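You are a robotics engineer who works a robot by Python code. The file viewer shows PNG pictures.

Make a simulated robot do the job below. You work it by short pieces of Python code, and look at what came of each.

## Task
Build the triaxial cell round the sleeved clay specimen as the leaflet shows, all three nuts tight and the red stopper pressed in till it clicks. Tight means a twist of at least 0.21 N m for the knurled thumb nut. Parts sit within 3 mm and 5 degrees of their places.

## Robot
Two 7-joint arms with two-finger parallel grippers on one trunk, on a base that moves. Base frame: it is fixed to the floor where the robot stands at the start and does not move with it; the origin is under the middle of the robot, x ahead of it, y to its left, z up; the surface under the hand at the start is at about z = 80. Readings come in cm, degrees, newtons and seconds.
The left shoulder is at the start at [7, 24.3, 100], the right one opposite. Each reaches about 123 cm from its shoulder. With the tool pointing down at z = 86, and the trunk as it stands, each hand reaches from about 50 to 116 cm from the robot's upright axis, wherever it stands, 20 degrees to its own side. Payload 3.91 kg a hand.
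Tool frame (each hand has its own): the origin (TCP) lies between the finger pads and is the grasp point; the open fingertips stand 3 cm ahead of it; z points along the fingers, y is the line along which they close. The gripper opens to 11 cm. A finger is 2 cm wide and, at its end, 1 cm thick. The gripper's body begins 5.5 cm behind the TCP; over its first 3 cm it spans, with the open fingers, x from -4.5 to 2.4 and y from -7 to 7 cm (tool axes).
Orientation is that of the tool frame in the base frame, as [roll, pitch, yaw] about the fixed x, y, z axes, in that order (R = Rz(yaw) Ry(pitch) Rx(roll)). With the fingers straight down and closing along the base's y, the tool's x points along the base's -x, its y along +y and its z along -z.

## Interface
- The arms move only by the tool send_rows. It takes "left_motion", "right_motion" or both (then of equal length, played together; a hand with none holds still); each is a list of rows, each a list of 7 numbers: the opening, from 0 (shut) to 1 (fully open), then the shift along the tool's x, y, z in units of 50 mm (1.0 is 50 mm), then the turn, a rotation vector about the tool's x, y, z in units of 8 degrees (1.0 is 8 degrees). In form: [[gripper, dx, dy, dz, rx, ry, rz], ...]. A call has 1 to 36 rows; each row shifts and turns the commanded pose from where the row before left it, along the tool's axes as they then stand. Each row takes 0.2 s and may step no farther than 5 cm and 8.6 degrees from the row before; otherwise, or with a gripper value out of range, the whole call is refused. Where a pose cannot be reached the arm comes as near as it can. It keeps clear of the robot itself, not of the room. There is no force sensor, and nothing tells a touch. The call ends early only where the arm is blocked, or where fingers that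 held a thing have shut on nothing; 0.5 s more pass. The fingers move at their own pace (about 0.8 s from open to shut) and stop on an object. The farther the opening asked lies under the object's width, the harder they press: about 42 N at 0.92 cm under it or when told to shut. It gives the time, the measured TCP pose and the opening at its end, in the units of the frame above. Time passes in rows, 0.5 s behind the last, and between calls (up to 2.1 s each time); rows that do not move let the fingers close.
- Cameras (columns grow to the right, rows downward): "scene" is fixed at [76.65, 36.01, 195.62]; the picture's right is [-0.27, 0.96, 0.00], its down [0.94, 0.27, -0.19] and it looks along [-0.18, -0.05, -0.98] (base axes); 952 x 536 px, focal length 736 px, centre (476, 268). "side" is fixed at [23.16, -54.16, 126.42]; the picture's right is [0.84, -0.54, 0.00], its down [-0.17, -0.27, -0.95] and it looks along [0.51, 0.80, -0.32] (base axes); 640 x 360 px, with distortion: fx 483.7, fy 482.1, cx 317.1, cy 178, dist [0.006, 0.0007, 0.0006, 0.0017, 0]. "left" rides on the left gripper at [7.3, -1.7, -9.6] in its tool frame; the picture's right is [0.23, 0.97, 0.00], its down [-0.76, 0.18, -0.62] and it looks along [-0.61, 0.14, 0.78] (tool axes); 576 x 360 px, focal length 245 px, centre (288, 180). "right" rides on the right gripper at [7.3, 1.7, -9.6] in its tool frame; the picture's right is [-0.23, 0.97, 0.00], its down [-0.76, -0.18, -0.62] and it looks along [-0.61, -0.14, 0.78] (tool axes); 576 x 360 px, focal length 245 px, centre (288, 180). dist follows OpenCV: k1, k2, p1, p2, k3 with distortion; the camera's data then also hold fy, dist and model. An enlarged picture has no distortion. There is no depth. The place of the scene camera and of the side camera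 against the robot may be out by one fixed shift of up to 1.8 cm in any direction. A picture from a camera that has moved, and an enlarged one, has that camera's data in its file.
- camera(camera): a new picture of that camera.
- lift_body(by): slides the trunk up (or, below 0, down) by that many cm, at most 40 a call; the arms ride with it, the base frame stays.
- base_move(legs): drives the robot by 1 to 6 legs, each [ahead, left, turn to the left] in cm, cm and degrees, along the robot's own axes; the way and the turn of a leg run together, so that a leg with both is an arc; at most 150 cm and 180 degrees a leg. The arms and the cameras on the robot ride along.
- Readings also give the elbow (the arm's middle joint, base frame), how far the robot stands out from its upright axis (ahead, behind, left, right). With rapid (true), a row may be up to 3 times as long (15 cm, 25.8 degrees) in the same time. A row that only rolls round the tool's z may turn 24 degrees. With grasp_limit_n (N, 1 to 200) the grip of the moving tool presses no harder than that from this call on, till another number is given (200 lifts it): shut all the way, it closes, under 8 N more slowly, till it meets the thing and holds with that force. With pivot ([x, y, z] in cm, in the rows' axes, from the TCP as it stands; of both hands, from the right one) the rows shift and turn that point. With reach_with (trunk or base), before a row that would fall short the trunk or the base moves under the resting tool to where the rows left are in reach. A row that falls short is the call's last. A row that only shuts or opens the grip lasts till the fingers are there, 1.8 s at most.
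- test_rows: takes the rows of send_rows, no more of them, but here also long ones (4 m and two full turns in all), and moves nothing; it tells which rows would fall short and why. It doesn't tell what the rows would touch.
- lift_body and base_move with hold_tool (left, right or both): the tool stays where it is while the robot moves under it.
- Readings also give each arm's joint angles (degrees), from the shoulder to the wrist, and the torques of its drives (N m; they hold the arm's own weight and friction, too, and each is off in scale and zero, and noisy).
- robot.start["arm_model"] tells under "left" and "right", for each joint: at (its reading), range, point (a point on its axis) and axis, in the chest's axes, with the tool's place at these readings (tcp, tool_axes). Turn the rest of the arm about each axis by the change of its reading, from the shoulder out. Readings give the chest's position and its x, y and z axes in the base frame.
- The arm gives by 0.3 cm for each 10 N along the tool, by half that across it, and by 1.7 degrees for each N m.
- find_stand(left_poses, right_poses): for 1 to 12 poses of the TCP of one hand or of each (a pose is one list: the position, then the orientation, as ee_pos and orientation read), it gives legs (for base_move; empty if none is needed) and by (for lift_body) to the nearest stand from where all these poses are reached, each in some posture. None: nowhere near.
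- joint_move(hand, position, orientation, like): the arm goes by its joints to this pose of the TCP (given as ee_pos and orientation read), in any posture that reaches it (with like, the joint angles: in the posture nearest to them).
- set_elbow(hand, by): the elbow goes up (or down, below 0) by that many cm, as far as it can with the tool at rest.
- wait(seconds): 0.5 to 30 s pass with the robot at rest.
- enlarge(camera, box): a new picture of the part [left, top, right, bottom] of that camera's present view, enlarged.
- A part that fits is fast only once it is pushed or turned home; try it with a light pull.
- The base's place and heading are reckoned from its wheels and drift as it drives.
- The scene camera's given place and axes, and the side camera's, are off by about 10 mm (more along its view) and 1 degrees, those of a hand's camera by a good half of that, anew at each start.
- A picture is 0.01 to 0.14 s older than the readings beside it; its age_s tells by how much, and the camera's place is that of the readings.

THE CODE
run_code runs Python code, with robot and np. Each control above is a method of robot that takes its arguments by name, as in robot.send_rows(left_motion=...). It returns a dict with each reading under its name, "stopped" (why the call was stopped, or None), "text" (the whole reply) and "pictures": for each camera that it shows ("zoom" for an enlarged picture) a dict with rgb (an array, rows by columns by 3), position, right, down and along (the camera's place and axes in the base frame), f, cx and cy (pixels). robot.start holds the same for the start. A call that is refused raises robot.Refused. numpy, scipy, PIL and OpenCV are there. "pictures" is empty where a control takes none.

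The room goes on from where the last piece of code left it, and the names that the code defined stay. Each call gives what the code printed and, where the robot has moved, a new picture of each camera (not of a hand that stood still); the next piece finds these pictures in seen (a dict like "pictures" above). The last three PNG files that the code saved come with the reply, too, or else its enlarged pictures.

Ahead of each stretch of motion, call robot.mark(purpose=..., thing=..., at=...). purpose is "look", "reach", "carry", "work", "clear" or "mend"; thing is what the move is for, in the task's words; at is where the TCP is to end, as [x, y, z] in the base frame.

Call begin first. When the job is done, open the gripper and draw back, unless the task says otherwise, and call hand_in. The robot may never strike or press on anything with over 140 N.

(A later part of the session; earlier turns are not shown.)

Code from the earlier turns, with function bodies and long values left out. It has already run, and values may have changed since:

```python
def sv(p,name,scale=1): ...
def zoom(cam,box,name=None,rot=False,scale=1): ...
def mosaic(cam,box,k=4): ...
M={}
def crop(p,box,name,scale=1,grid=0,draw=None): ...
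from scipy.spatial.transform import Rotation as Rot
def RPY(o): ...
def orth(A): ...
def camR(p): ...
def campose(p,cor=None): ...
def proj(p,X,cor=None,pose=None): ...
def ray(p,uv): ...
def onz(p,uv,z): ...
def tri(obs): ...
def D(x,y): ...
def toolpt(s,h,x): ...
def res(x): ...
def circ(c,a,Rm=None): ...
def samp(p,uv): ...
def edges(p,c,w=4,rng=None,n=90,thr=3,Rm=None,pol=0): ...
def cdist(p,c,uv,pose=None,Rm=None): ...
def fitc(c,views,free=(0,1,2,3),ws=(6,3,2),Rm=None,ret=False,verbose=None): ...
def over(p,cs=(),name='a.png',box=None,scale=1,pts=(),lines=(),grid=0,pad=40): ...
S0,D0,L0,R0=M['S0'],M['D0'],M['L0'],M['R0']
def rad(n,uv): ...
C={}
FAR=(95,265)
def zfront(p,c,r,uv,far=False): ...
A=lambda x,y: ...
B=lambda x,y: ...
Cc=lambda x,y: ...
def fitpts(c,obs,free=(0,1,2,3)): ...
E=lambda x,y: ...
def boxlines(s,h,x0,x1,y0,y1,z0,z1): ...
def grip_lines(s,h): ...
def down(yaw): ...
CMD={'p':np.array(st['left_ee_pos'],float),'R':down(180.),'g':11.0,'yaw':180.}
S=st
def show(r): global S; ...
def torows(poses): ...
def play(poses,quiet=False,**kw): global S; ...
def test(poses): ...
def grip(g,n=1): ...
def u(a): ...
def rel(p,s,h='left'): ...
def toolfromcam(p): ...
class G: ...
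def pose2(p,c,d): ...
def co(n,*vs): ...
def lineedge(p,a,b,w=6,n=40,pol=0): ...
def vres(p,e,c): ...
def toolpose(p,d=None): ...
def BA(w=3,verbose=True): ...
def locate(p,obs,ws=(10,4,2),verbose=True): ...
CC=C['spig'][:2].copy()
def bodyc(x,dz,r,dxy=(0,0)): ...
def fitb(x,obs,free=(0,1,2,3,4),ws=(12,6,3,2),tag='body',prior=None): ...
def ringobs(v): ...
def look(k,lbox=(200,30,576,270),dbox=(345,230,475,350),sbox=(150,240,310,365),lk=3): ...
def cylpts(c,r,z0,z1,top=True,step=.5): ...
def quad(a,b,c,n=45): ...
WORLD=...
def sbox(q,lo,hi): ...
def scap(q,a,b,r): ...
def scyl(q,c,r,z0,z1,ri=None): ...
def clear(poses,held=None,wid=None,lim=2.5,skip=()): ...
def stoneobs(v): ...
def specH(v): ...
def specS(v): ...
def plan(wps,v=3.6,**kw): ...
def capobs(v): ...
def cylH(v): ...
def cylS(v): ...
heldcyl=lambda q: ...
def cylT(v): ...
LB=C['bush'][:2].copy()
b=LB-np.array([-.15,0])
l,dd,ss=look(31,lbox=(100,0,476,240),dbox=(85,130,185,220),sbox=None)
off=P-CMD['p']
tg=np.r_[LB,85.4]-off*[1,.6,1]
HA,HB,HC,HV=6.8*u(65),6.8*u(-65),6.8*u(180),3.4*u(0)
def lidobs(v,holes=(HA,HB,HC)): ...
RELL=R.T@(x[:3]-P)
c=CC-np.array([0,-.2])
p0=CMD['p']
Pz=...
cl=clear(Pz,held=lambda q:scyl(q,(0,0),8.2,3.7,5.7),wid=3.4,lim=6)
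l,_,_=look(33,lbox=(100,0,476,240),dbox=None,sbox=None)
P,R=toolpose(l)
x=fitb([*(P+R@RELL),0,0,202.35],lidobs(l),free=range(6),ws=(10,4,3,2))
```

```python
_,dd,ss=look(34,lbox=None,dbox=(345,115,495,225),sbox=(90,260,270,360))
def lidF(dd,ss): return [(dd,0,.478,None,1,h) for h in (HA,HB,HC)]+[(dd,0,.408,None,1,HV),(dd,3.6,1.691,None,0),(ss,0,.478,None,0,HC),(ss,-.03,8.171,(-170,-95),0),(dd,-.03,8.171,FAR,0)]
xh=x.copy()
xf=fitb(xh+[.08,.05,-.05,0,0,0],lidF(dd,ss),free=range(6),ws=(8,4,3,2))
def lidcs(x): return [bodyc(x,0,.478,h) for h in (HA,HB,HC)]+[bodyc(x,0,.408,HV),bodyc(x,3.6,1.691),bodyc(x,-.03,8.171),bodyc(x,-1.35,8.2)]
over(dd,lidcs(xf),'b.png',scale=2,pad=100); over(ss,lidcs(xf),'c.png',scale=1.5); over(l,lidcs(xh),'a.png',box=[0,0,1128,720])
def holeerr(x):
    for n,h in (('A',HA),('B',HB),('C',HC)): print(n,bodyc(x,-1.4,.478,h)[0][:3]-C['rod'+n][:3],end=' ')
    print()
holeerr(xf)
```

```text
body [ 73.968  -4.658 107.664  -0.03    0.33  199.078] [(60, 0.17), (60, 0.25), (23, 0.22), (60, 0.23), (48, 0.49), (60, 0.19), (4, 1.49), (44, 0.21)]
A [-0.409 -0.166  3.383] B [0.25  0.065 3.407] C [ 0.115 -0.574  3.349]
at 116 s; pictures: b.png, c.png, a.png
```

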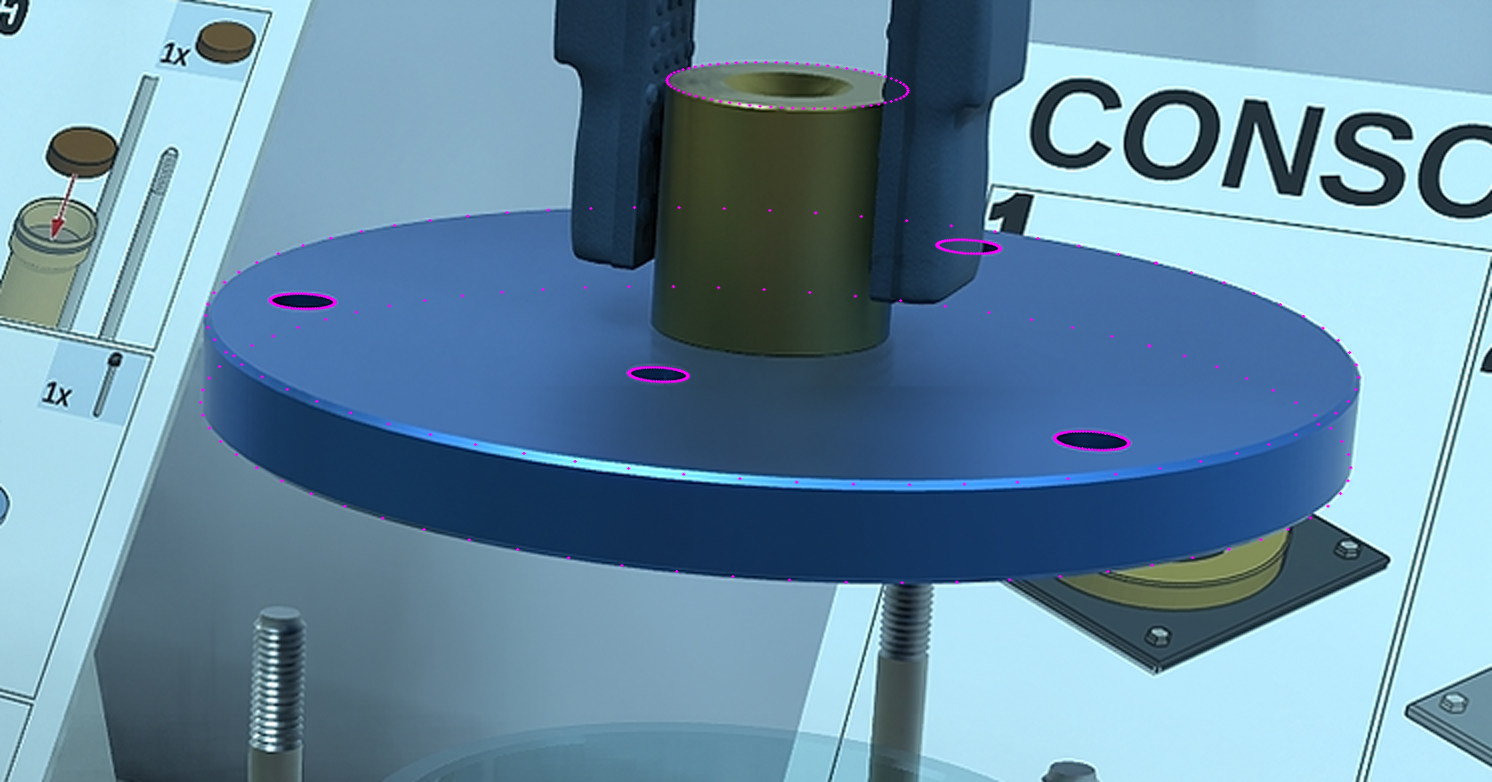

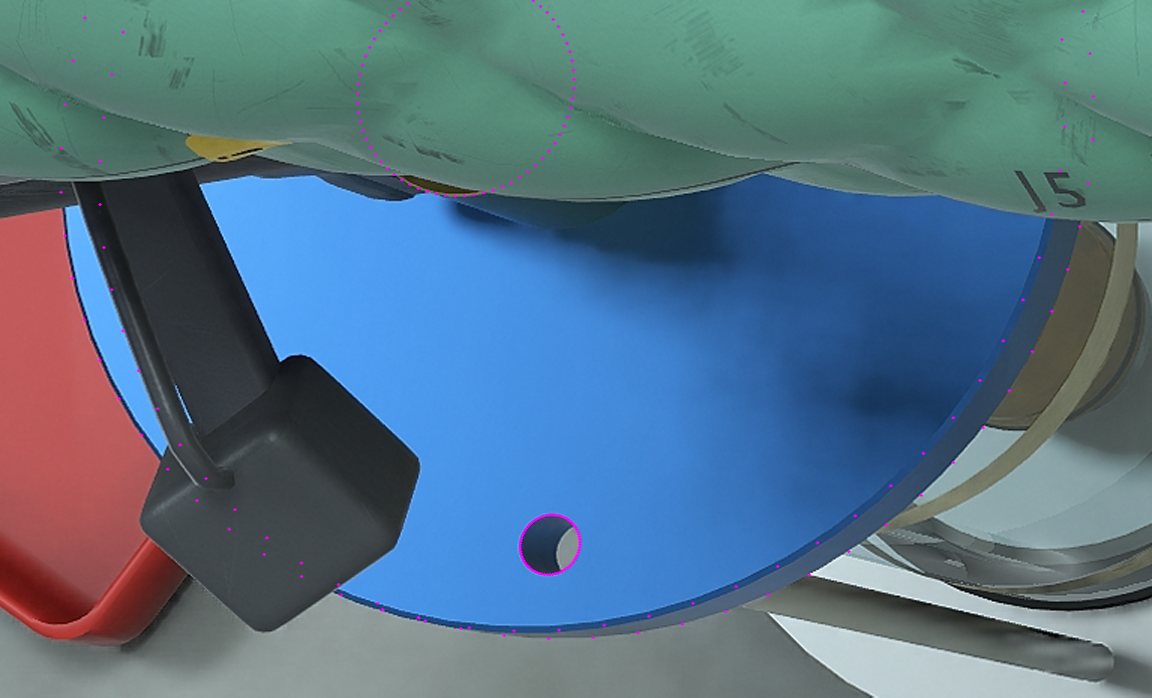

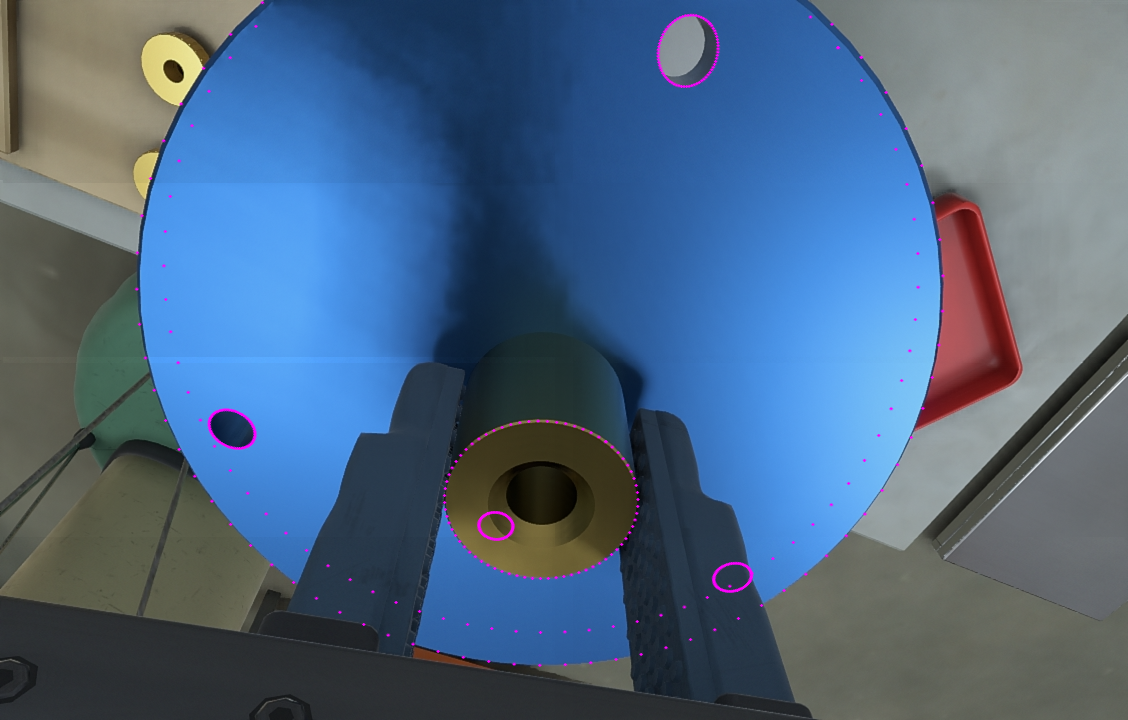

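```python
q=CMD['p']+[.03,.17,-2.7]; yw=26.5+3.25
play(plan([(q[0],q[1],q[2]+.6,yw,0,None,(-.1,-.4,0)),(*q,yw,0)],v=.8,w=3,vend=.2,v0=.3,blend=.4),grasp_limit_n=200)
l,dd,ss=look(35,lbox=(100,0,476,240),dbox=(345,130,495,240),sbox=(100,260,280,360))
P,R=toolpose(l); xh=fitb([*(P+R@[-.03,.02,4.05]),0,0,202.3],lidobs(l,(HB,HC)),free=range(6),ws=(10,4,3,2)); print(R.T@(xh[:3]-P))
xf=fitb(xh+[.15,.03,-.02,0,0,0],lidF(dd,ss),free=range(6),ws=(8,4,3,2)); holeerr(xf)
over(dd,lidcs(xf),'b.png',scale=2,pad=100); over(ss,lidcs(xf),'c.png',scale=1.5); over(l,lidcs(xh),'a.png',box=[0,0,1128,720])
```

```text
t 116.9 stopped None pos [74.02, -4.21, 108.86] ori [179.8, -0.2, 29.5] w 3.37
   meas-cmd [ 0.002 -0.122  0.06 ] [ 0.026  0.127 -0.25 ] q [98.0, 24.3, -101.0, 102.2, 94.7, -80.7, -73.7] tq [55.85, 1.04, 25.24, -0.87, -0.08, -0.22, -0.23] elbow [57.33, 43.64, 136.52] chest [1.62, -0.15, 129.92] [-0.06, 0.14, 0.1]
body [ 73.893  -4.299 104.931  -0.101  -0.096 200.938] [(60, 0.49), (54, 0.25), (60, 0.25), (48, 0.5)]
[-0.028  0.016  4.072]
body [ 74.079  -4.27  104.963  -0.253   0.006 201.109] [(60, 0.17), (60, 0.24), (14, 0.26), (60, 0.24), (52, 0.51), (60, 0.2), (7, 1.34), (42, 0.26)]
A [-0.051  0.197  0.704] B [0.197 0.277 0.661] C [0.15  0.035 0.675]
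at 117 s; pictures: scene, left, side, b.png, c.png, a.png
```

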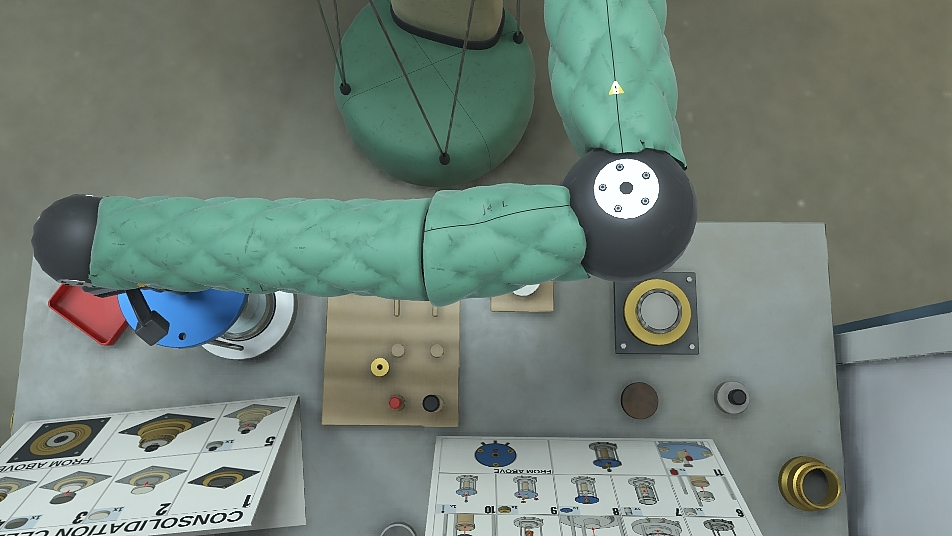

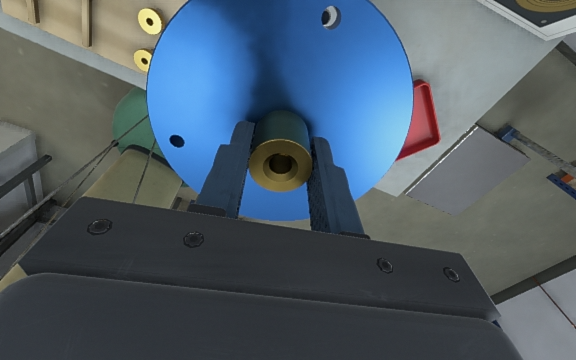

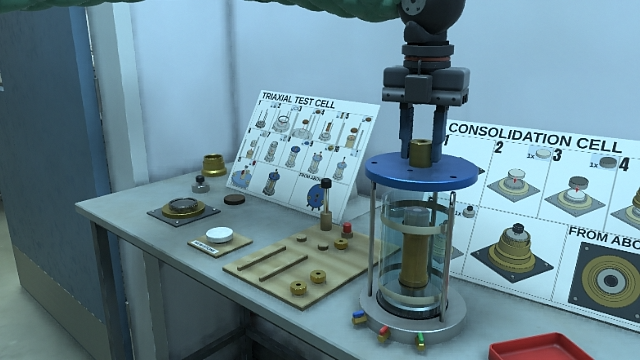

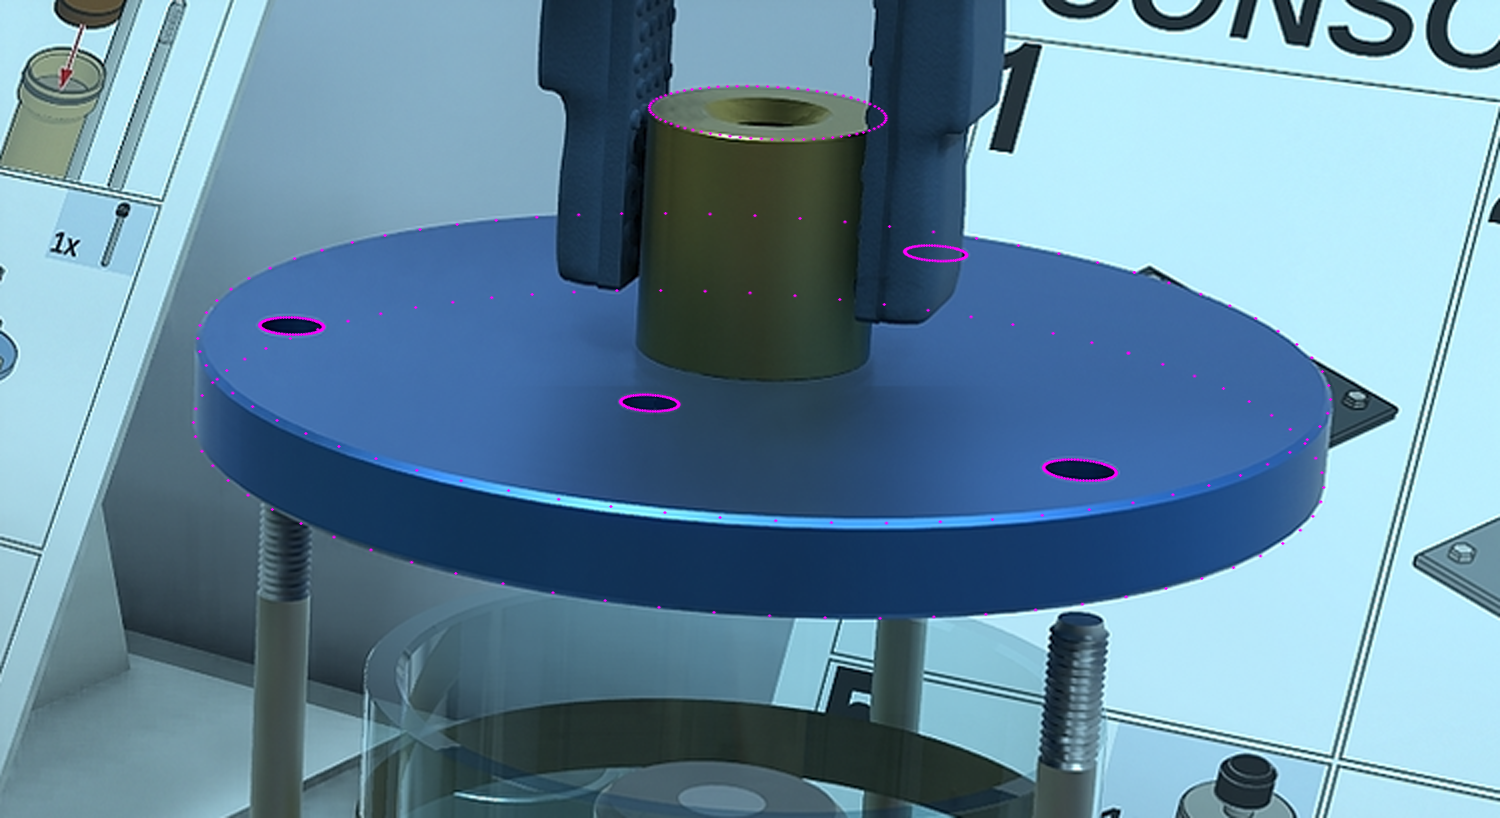

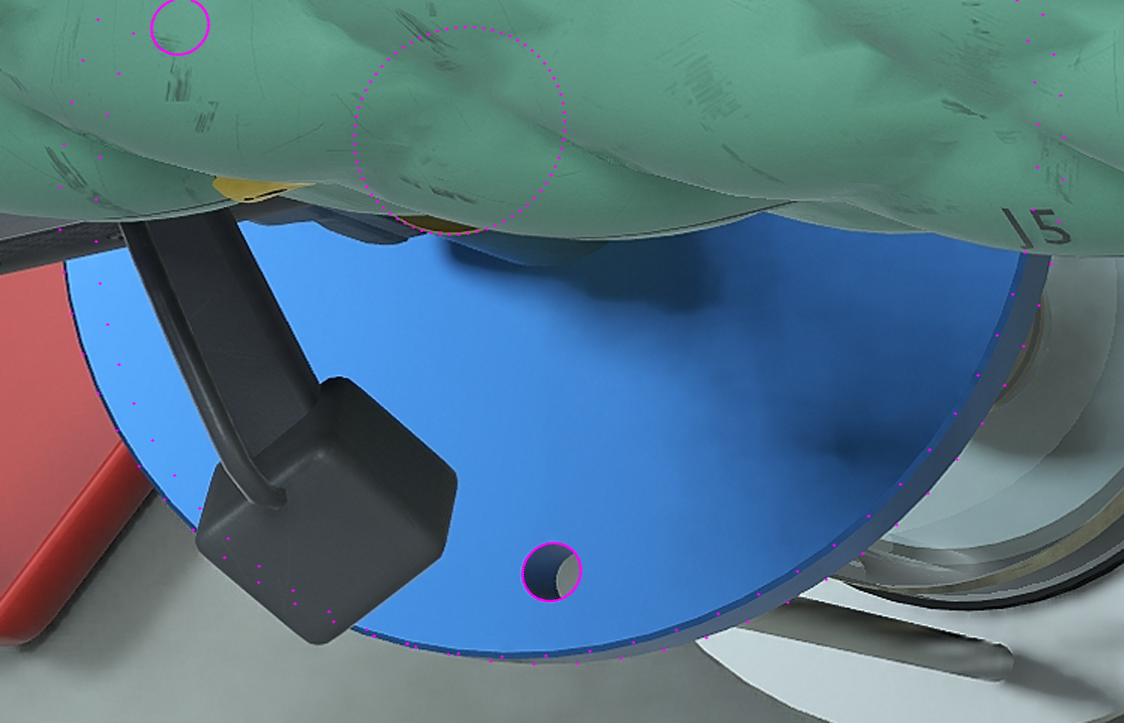

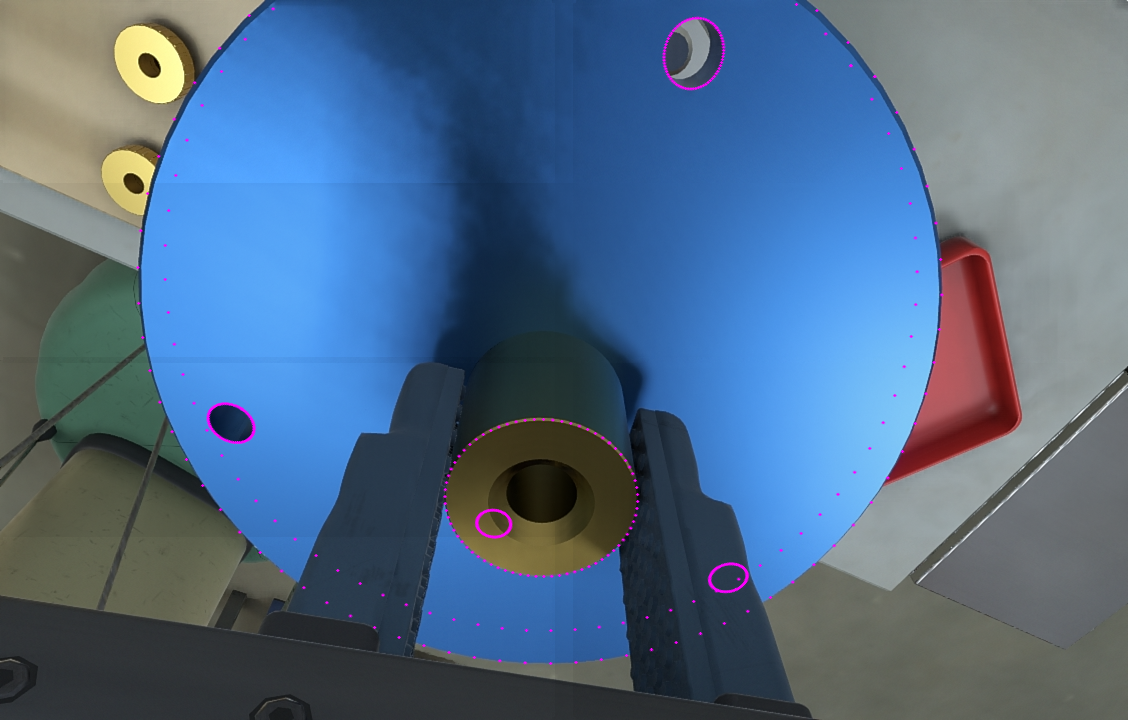

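```python
q=CMD['p']+[-.07,-.14,0]; yw=CMD['yaw']+1.9
play(plan([(q[0],q[1],q[2]-.25,yw,0),(q[0],q[1],q[2]-1.2,yw+.2,0)],v=.25,w=1,vend=.15,v0=.2,blend=.1))
l,dd,ss=look(36,lbox=(100,0,476,240),dbox=(345,130,495,240),sbox=(100,260,280,360))
P,R=toolpose(l); xh=fitb([*(P+R@[-.03,.02,4.1]),0,0,202.3],lidobs(l,(HB,HC)),free=range(6),ws=(10,4,3,2)); print(R.T@(xh[:3]-P))
xf=fitb(xh+[.15,.03,-.02,0,0,0],lidF(dd,ss),free=range(6),ws=(8,4,3,2)); holeerr(xf)
if xf[2]<103.95 and np.abs(xf[3:5]).max()<.8:
    q=CMD['p']; dz=xf[2]-101.06
    play(plan([(q[0],q[1],q[2]-dz-.1,CMD['yaw'],0)],v=.5,vend=.2,v0=.3))
    l,dd,ss=look(37,lbox=(100,0,476,240),dbox=(345,130,495,240),sbox=(100,260,280,360))
    P,R=toolpose(l); xh=fitb([*(P+R@[-.03,.02,4.1]),0,0,202.3],lidobs(l,(HB,HC)),free=range(6),ws=(10,4,3,2)); print(R.T@(xh[:3]-P))
    xf=fitb([*CC,101.06,0,0,202.35],lidF(dd,ss),free=range(6),ws=(8,4,3,2)); holeerr(xf)
over(dd,lidcs(xf),'b.png',scale=2,pad=100); over(l,lidcs(xh),'a.png',box=[0,0,1128,720])
```

```text
t 118.3 stopped None pos [73.8, -4.57, 107.74] ori [179.8, 0.0, 31.7] w 3.34
   meas-cmd [-0.148 -0.342  0.14 ] [-0.07   0.295 -0.151] q [97.2, 24.0, -101.4, 102.0, 93.9, -80.2, -71.2] tq [57.07, 1.44, 25.31, -1.09, 0.05, -0.37, -0.31] elbow [57.68, 42.89, 135.68] chest [1.62, -0.15, 129.92] [-0.06, 0.14, 0.1]
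body [ 73.883  -4.407 103.59   -0.006   0.184 201.68 ] [(60, 0.47), (58, 0.25), (48, 0.26), (54, 0.47)]
[-0.033  0.016  4.154]
body [ 73.977  -4.466 103.534  -0.171   0.137 201.807] [(60, 0.21), (60, 0.22), (7, 0.62), (60, 0.21), (51, 0.51), (60, 0.22), (16, 0.39), (44, 0.38)]
A [-0.073 -0.003 -0.734] B [ 0.035  0.023 -0.751] C [ 0.015 -0.082 -0.766] 
t 120.0 stopped None pos [73.92, -4.46, 106.42] ori [-180.0, -0.3, 32.1] w 3.34
   meas-cmd [-0.028 -0.232  1.394] [0.258 0.146 0.251] q [96.4, 23.7, -102.0, 101.4, 93.1, -79.5, -71.0] tq [37.01, -0.21, 11.09, -1.9, -0.47, 1.46, -0.65] elbow [57.69, 42.38, 134.81] chest [1.16, -0.18, 129.89] [-0.06, 0.14, 0.1]
body [ 73.804  -4.291 102.336   0.098  -0.13  201.316] [(60, 0.47), (57, 0.25), (43, 0.48), (45, 0.3)]
[-0.031  0.015  4.162]
body [ 73.695  -4.466 101.177  -1.608   0.582 202.086] [(16, 0.56), (0, None), (29, 0.52), (0, None), (9, 1.06), (18, 0.93), (9, 0.79), (5, 0.26)]
A [-0.332 -0.037 -2.918] B [-0.28  -0.037 -3.185] C [-0.291 -0.088 -3.236]
at 120 s; pictures: scene, left, side, b.png, a.png
```

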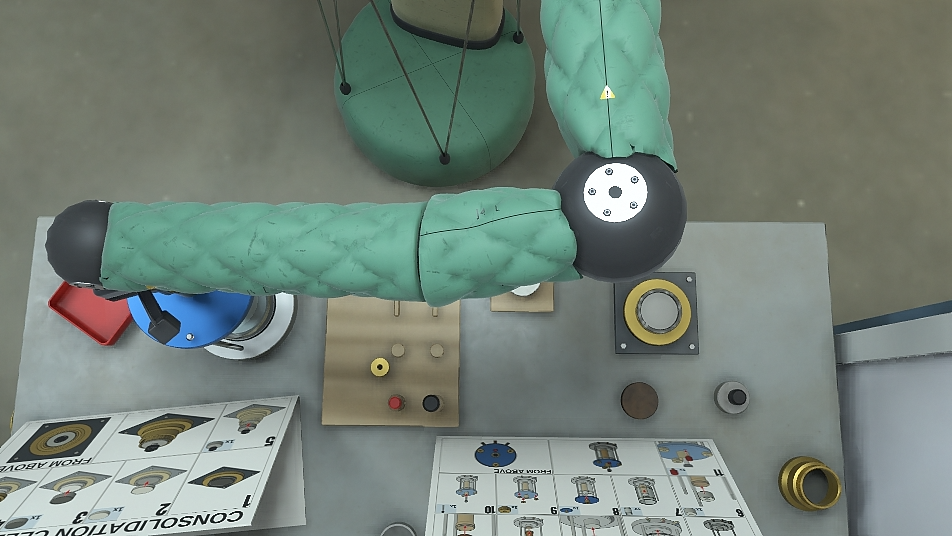

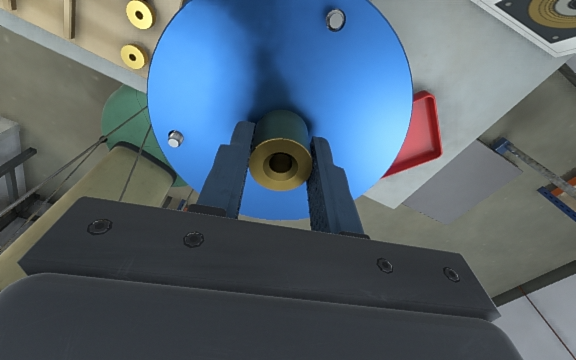

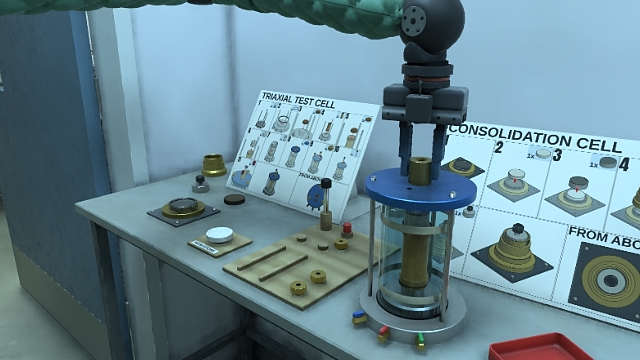

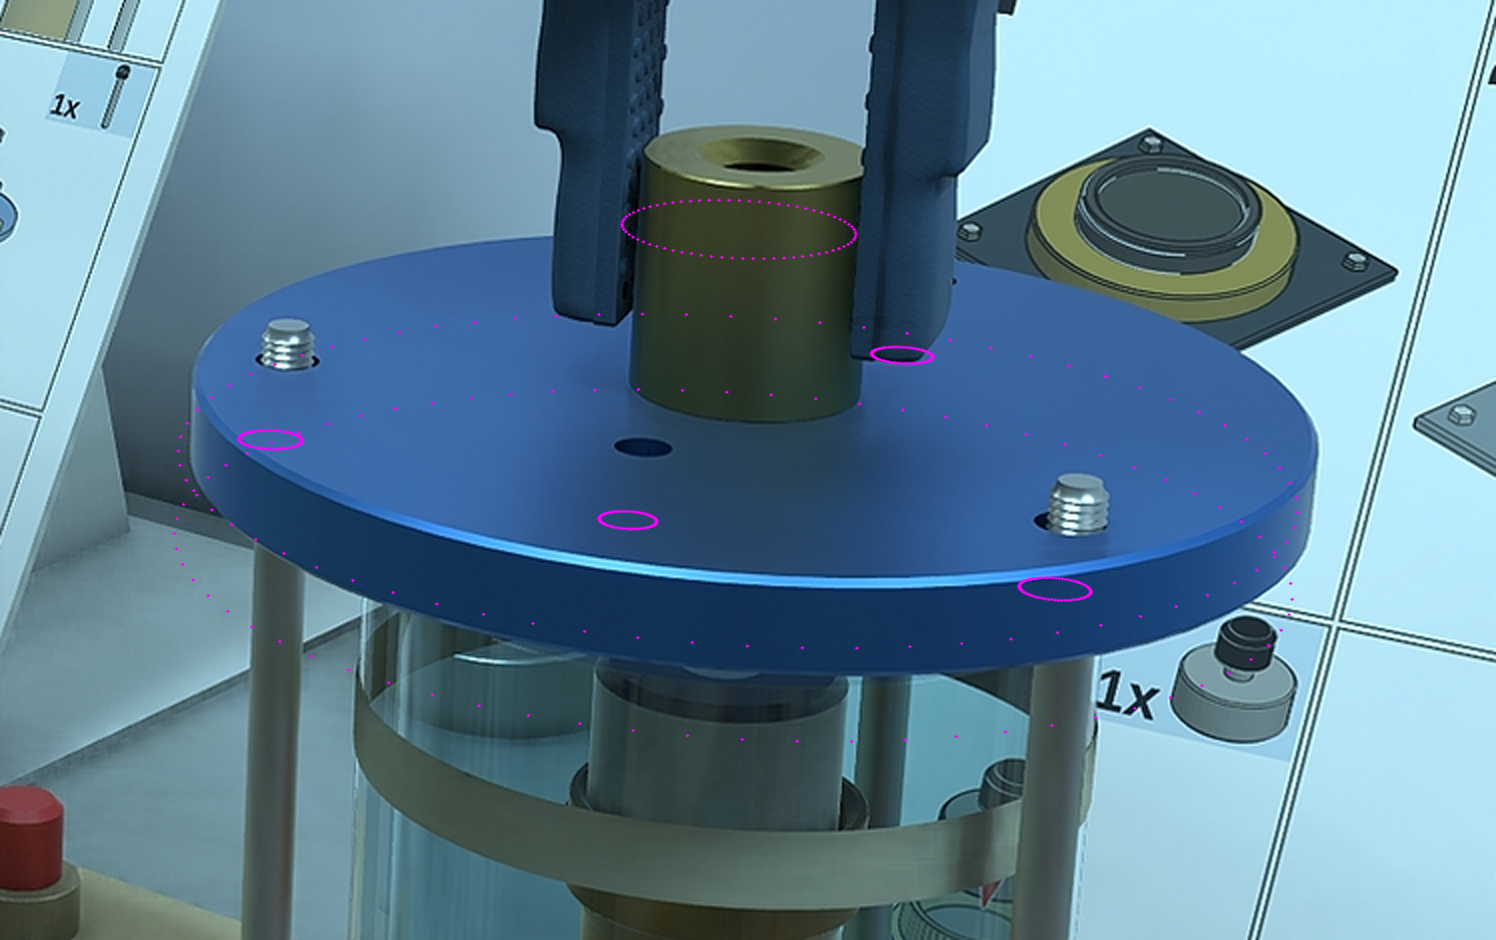

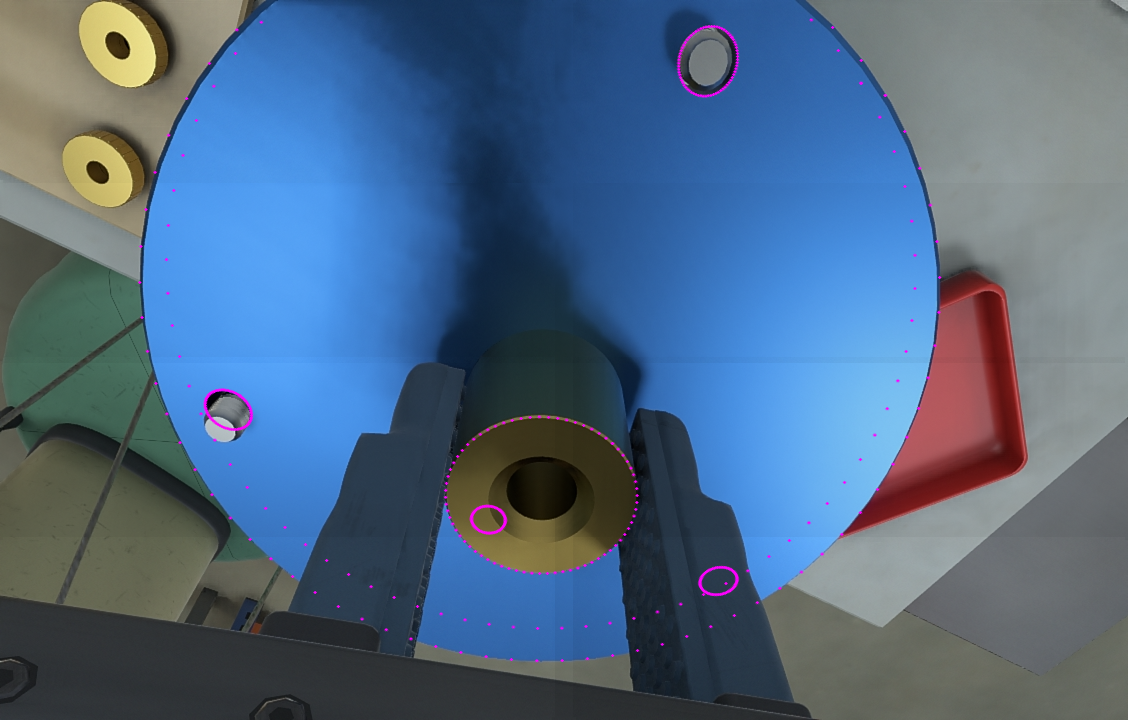

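```python
def lidF2(dd,ss): return [(dd,0,.478,(-100,100),1,h) for h in (HA,HB)]+[(dd,0,.408,None,1,HV),(dd,3.6,1.691,None,0),(dd,3.6,.935,None,0),(ss,0,.478,(-100,100),0,HC),(ss,-.03,8.171,(-170,-95),0),(dd,-.03,8.171,FAR,0)]
xf=fitb([73.95,-4.45,102.27,0,0,201.5],lidF2(dd,ss),free=range(6),ws=(8,4,3,2)); holeerr(xf)
P,R=locate(l,[(C['rodC'],),(C['rodB'],),(C['nut1'],),(C['nut2'],),(C['nut1o'],FAR),(C['nut2o'],FAR)],ws=(10,6,3,2))
xh=fitb([*(P+R@[-.03,.02,4.16]),0,0,201.4],lidobs(l,(HB,HC)),free=range(6),ws=(4,3,2)); holeerr(xh)
for n,uv in (('B',Cc(890,274)),('A',D(1176,622))): print(n,'thread end z',zfront(D0,C['rod'+n],.4,uv))
for n in 'AB': print(fitc(C['rod'+n],[(dd,FAR)],free=(0,2),ws=(3,2))-C['rod'+n])
print('lid edge bottom',fitc(np.r_[xf[:2],xf[2]-1.35,8.2],[(dd,(-70,70))],free=(2,),ws=(5,3))[2]-xf[2])
over(dd,lidcs(xf),'b.png',scale=2,pad=100); crop(l,[640,0,780,130],'a.png',6); crop(D0,[1920,940,2020,1080],'c.png',7)
```

```text
body [ 73.987  -4.443 102.283  -0.121  -0.031 201.434] [(45, 0.4), (60, 0.38), (60, 0.2), (52, 0.51), (56, 0.25), (58, 0.21), (20, 0.61), (44, 0.31)]
A [-0.103  0.024 -1.993] B [ 0.08   0.08  -2.013] C [ 0.046 -0.099 -1.997] 
d [ 0.175 -0.16  -0.07   0.065 -0.003  0.015] [(60, 0.32), (60, 0.37), (60, 0.25), (60, 0.19), (60, 0.22), (57, 0.22)] 
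 tool [ 73.976  -4.414 106.422] [179.919  -0.323  32.031] tool-cmd [ 0.029 -0.186  1.396] [0.202 0.083 0.182]
body [ 73.98   -4.435 102.259   0.183  -0.139 201.327] [(60, 0.47), (57, 0.26), (44, 0.44), (45, 0.28)]
A [-0.12   0.04  -2.053] B [ 0.085  0.104 -2.021] C [ 0.046 -0.096 -1.995] 
B thread end z 100.785
A thread end z 100.773
[-0.001  0.     0.002  0.   ]
[ 0.008  0.    -0.001  0.   ]
lid edge bottom -1.3396051353876857
at 120 s; pictures: b.png, a.png, c.png
```

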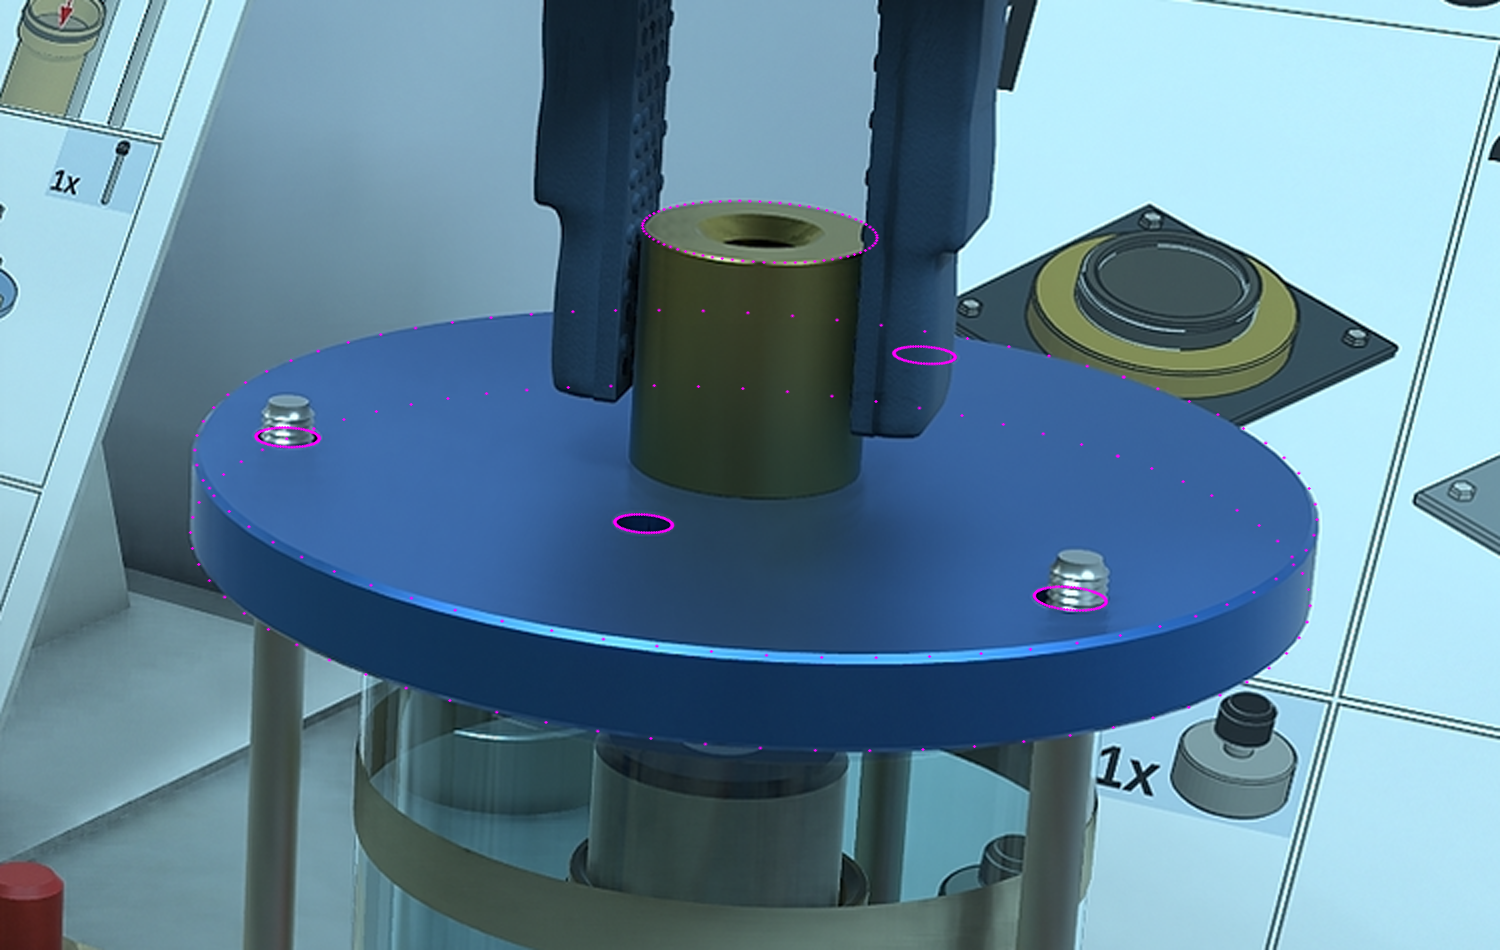

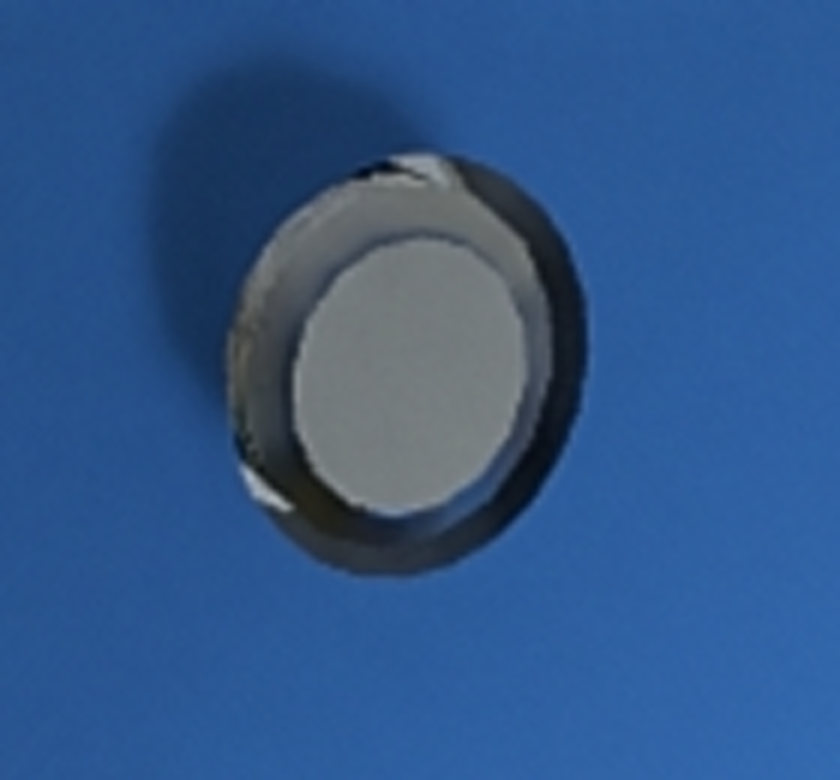

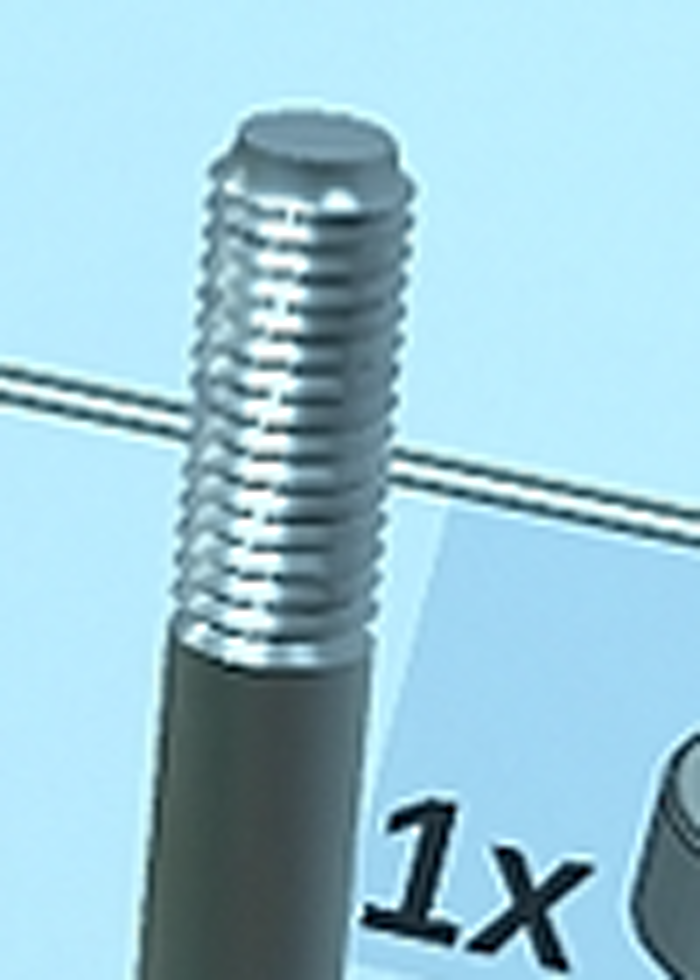

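```python
robot.mark(purpose="mend",thing="blue top plate",at=[float(CC[0]),float(CC[1]),105.3])
q=CMD['p'].copy(); yw=CMD['yaw']; T=CMD['R']@down(yw).T
Pz=[(q+[0,0,z],T@down(yw+a),0,yw+a) for z,a in ((.5,0),(1.0,0),(1.18,.4),(1.18,.9),(1.18,1.35),(1.16,1.8),(1.12,2.2))]
play(Pz)
def lidnow(k,z):
    global l,dd,ss
    l,dd,ss=look(k,lbox=(100,0,476,240),dbox=(345,130,495,240),sbox=(100,260,280,360))
    P,R=locate(l,[(C['rodC'],),(C['rodB'],),(C['nut1'],),(C['nut2'],),(C['nut1o'],FAR),(C['nut2o'],FAR)],ws=(10,6,3,2))
    xh=fitb([*(P+R@[-.03,.02,z]),0,0,202.],lidobs(l,(HB,HC)),free=range(6),ws=(8,4,3,2)); holeerr(xh); print(R.T@(xh[:3]-P))
    xf=fitb(xh,lidF2(dd,ss),free=range(6),ws=(6,4,3,2)); holeerr(xf)
    over(dd,lidcs(xf),'b.png',scale=2,pad=100)
    return xf
xf=lidnow(38,4.18)
```

```text
t 121.6 stopped None pos [73.84, -4.32, 106.3] ori [179.8, -0.1, 33.7] w 3.28
   meas-cmd [-0.108 -0.092  0.154] [-0.009  0.205 -0.35 ] q [96.3, 23.9, -101.8, 102.0, 92.9, -79.5, -69.0] tq [55.74, 1.11, 24.96, -0.33, -0.04, 0.0, -0.4] elbow [57.71, 42.63, 134.6] chest [1.47, -0.18, 129.95] [-0.06, 0.14, 0.1]
d [ 0.094 -0.09   0.076  0.009 -0.157 -0.105] [(60, 0.26), (60, 0.26), (60, 0.24), (60, 0.24), (60, 0.25), (45, 0.24)] 
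 tool [ 73.952  -4.422 106.277] [179.75   -0.285  33.596] tool-cmd [ 0.005 -0.194  0.131] [ 0.053  0.024 -0.454]
body [ 73.948  -4.467 102.11   -0.203   0.093 201.759] [(59, 0.47), (58, 0.25), (44, 0.26), (44, 0.64)]
A [-0.107 -0.004 -2.154] B [ 0.011  0.025 -2.181] C [-0.011 -0.089 -2.186] 
[-0.049  0.017  4.167]
body [ 73.962  -4.478 102.134  -0.408   0.339 201.828] [(51, 0.22), (59, 0.26), (60, 0.23), (51, 0.48), (59, 0.26), (60, 0.16), (22, 0.44), (44, 0.29)]
A [-0.09  -0.021 -2.105] B [ 0.014  0.003 -2.152] C [-0.006 -0.099 -2.199]
at 122 s; pictures: scene, side, b.png
```

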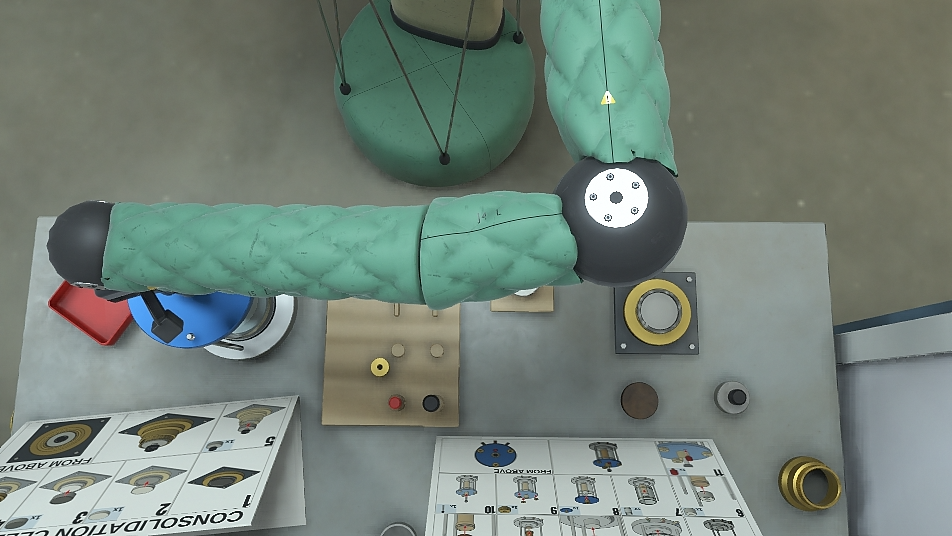

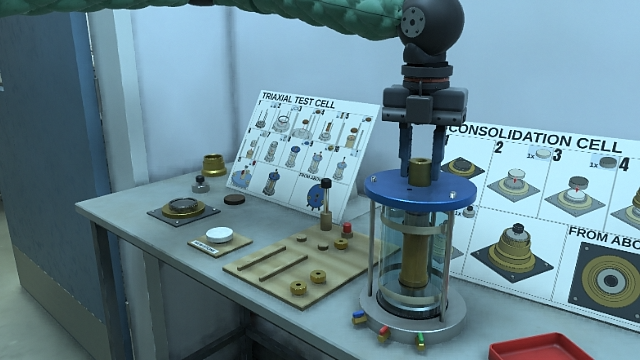

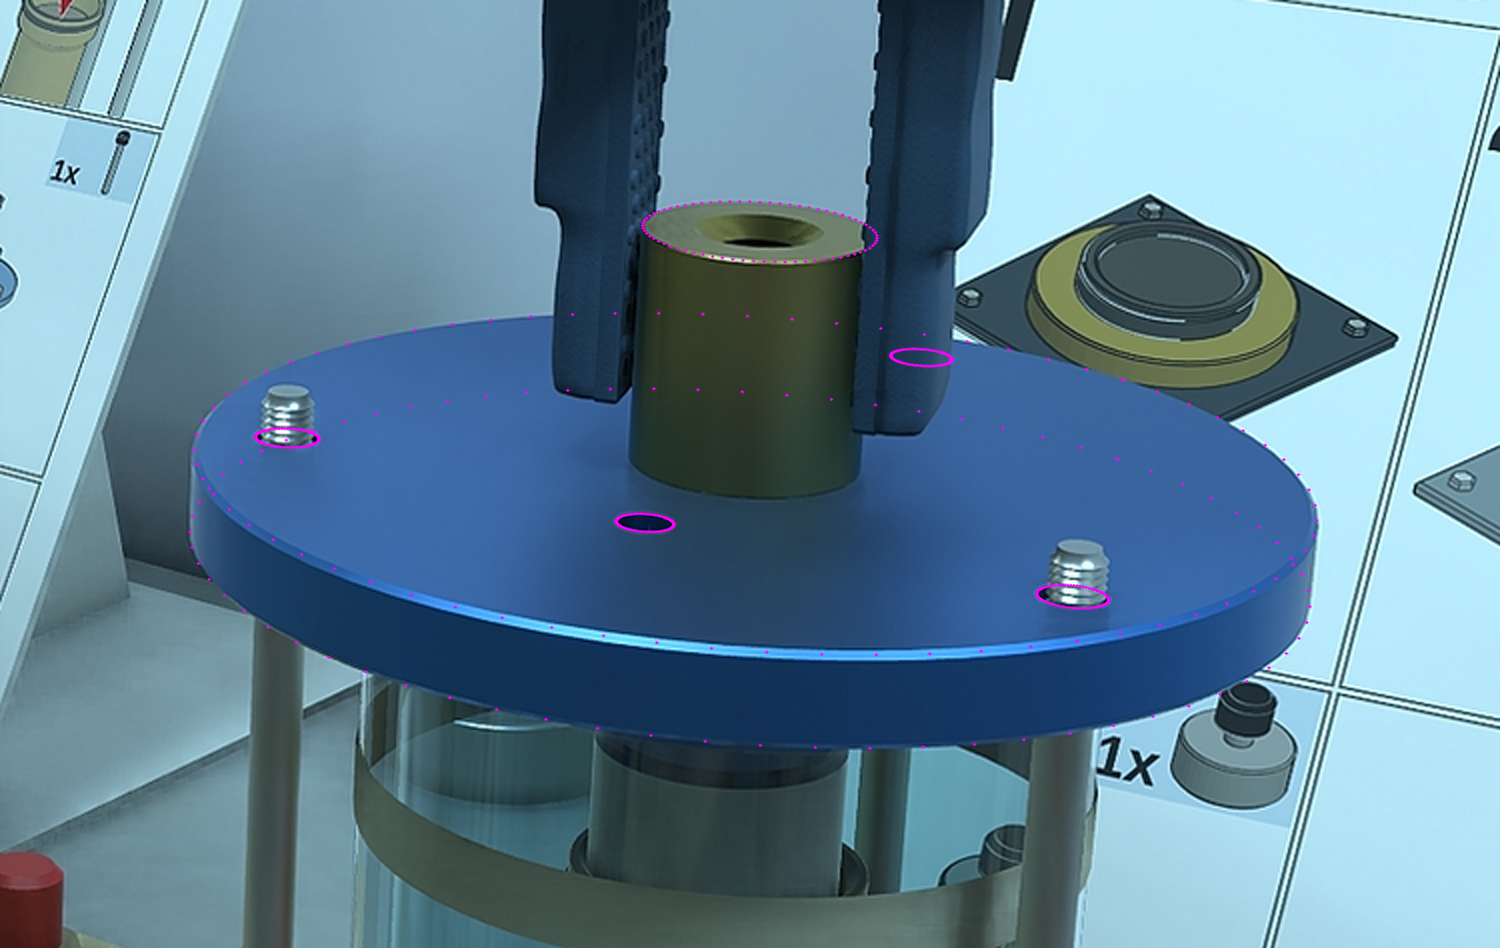

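```python
robot.mark(purpose="carry",thing="blue top plate",at=[float(CC[0]),float(CC[1]),105.2])
q=CMD['p']; play(plan([(q[0]+.02,q[1]+.03,q[2]-1.25,CMD['yaw']+1.1,0)],v=.35,vend=.15,v0=.25))
xf=lidnow(39,4.2)
```

```text
t 122.8 stopped None pos [73.82, -4.39, 105.25] ori [179.9, -0.1, 34.9] w 3.28
   meas-cmd [-0.148 -0.192  0.354] [ 0.076  0.26  -0.25 ] q [96.6, 23.8, -102.8, 101.7, 93.3, -78.6, -68.0] tq [53.14, 2.03, 22.6, -1.51, -0.39, 0.05, -0.38] elbow [57.72, 42.58, 134.39] chest [1.42, -0.11, 129.33] [-0.06, 0.14, 0.1]
d [ 0.082 -0.015 -0.074  0.081  0.035  0.133] [(60, 0.27), (60, 0.47), (60, 0.25), (51, 0.24), (60, 0.25), (38, 0.24)] 
 tool [ 73.974  -4.401 105.235] [179.922  -0.023  34.998] tool-cmd [ 0.006 -0.204  0.339] [ 0.05   0.336 -0.152]
body [ 73.979  -4.424 101.022   0.227  -0.221 201.766] [(60, 0.24), (60, 0.25), (44, 0.28), (33, 0.29)]
A [-0.067  0.049 -3.296] B [ 0.049  0.078 -3.261] C [ 0.027 -0.036 -3.221] 
[-0.011  0.016  4.213]
body [ 73.983  -4.451 101.055  -0.043  -0.002 201.627] [(57, 0.43), (45, 0.32), (60, 0.23), (52, 0.36), (59, 0.42), (58, 0.47), (20, 0.39), (42, 0.17)]
A [-0.085  0.016 -3.23 ] B [ 0.06   0.056 -3.231] C [ 0.033 -0.084 -3.224]
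at 123 s; pictures: scene, left, side, b.png
```

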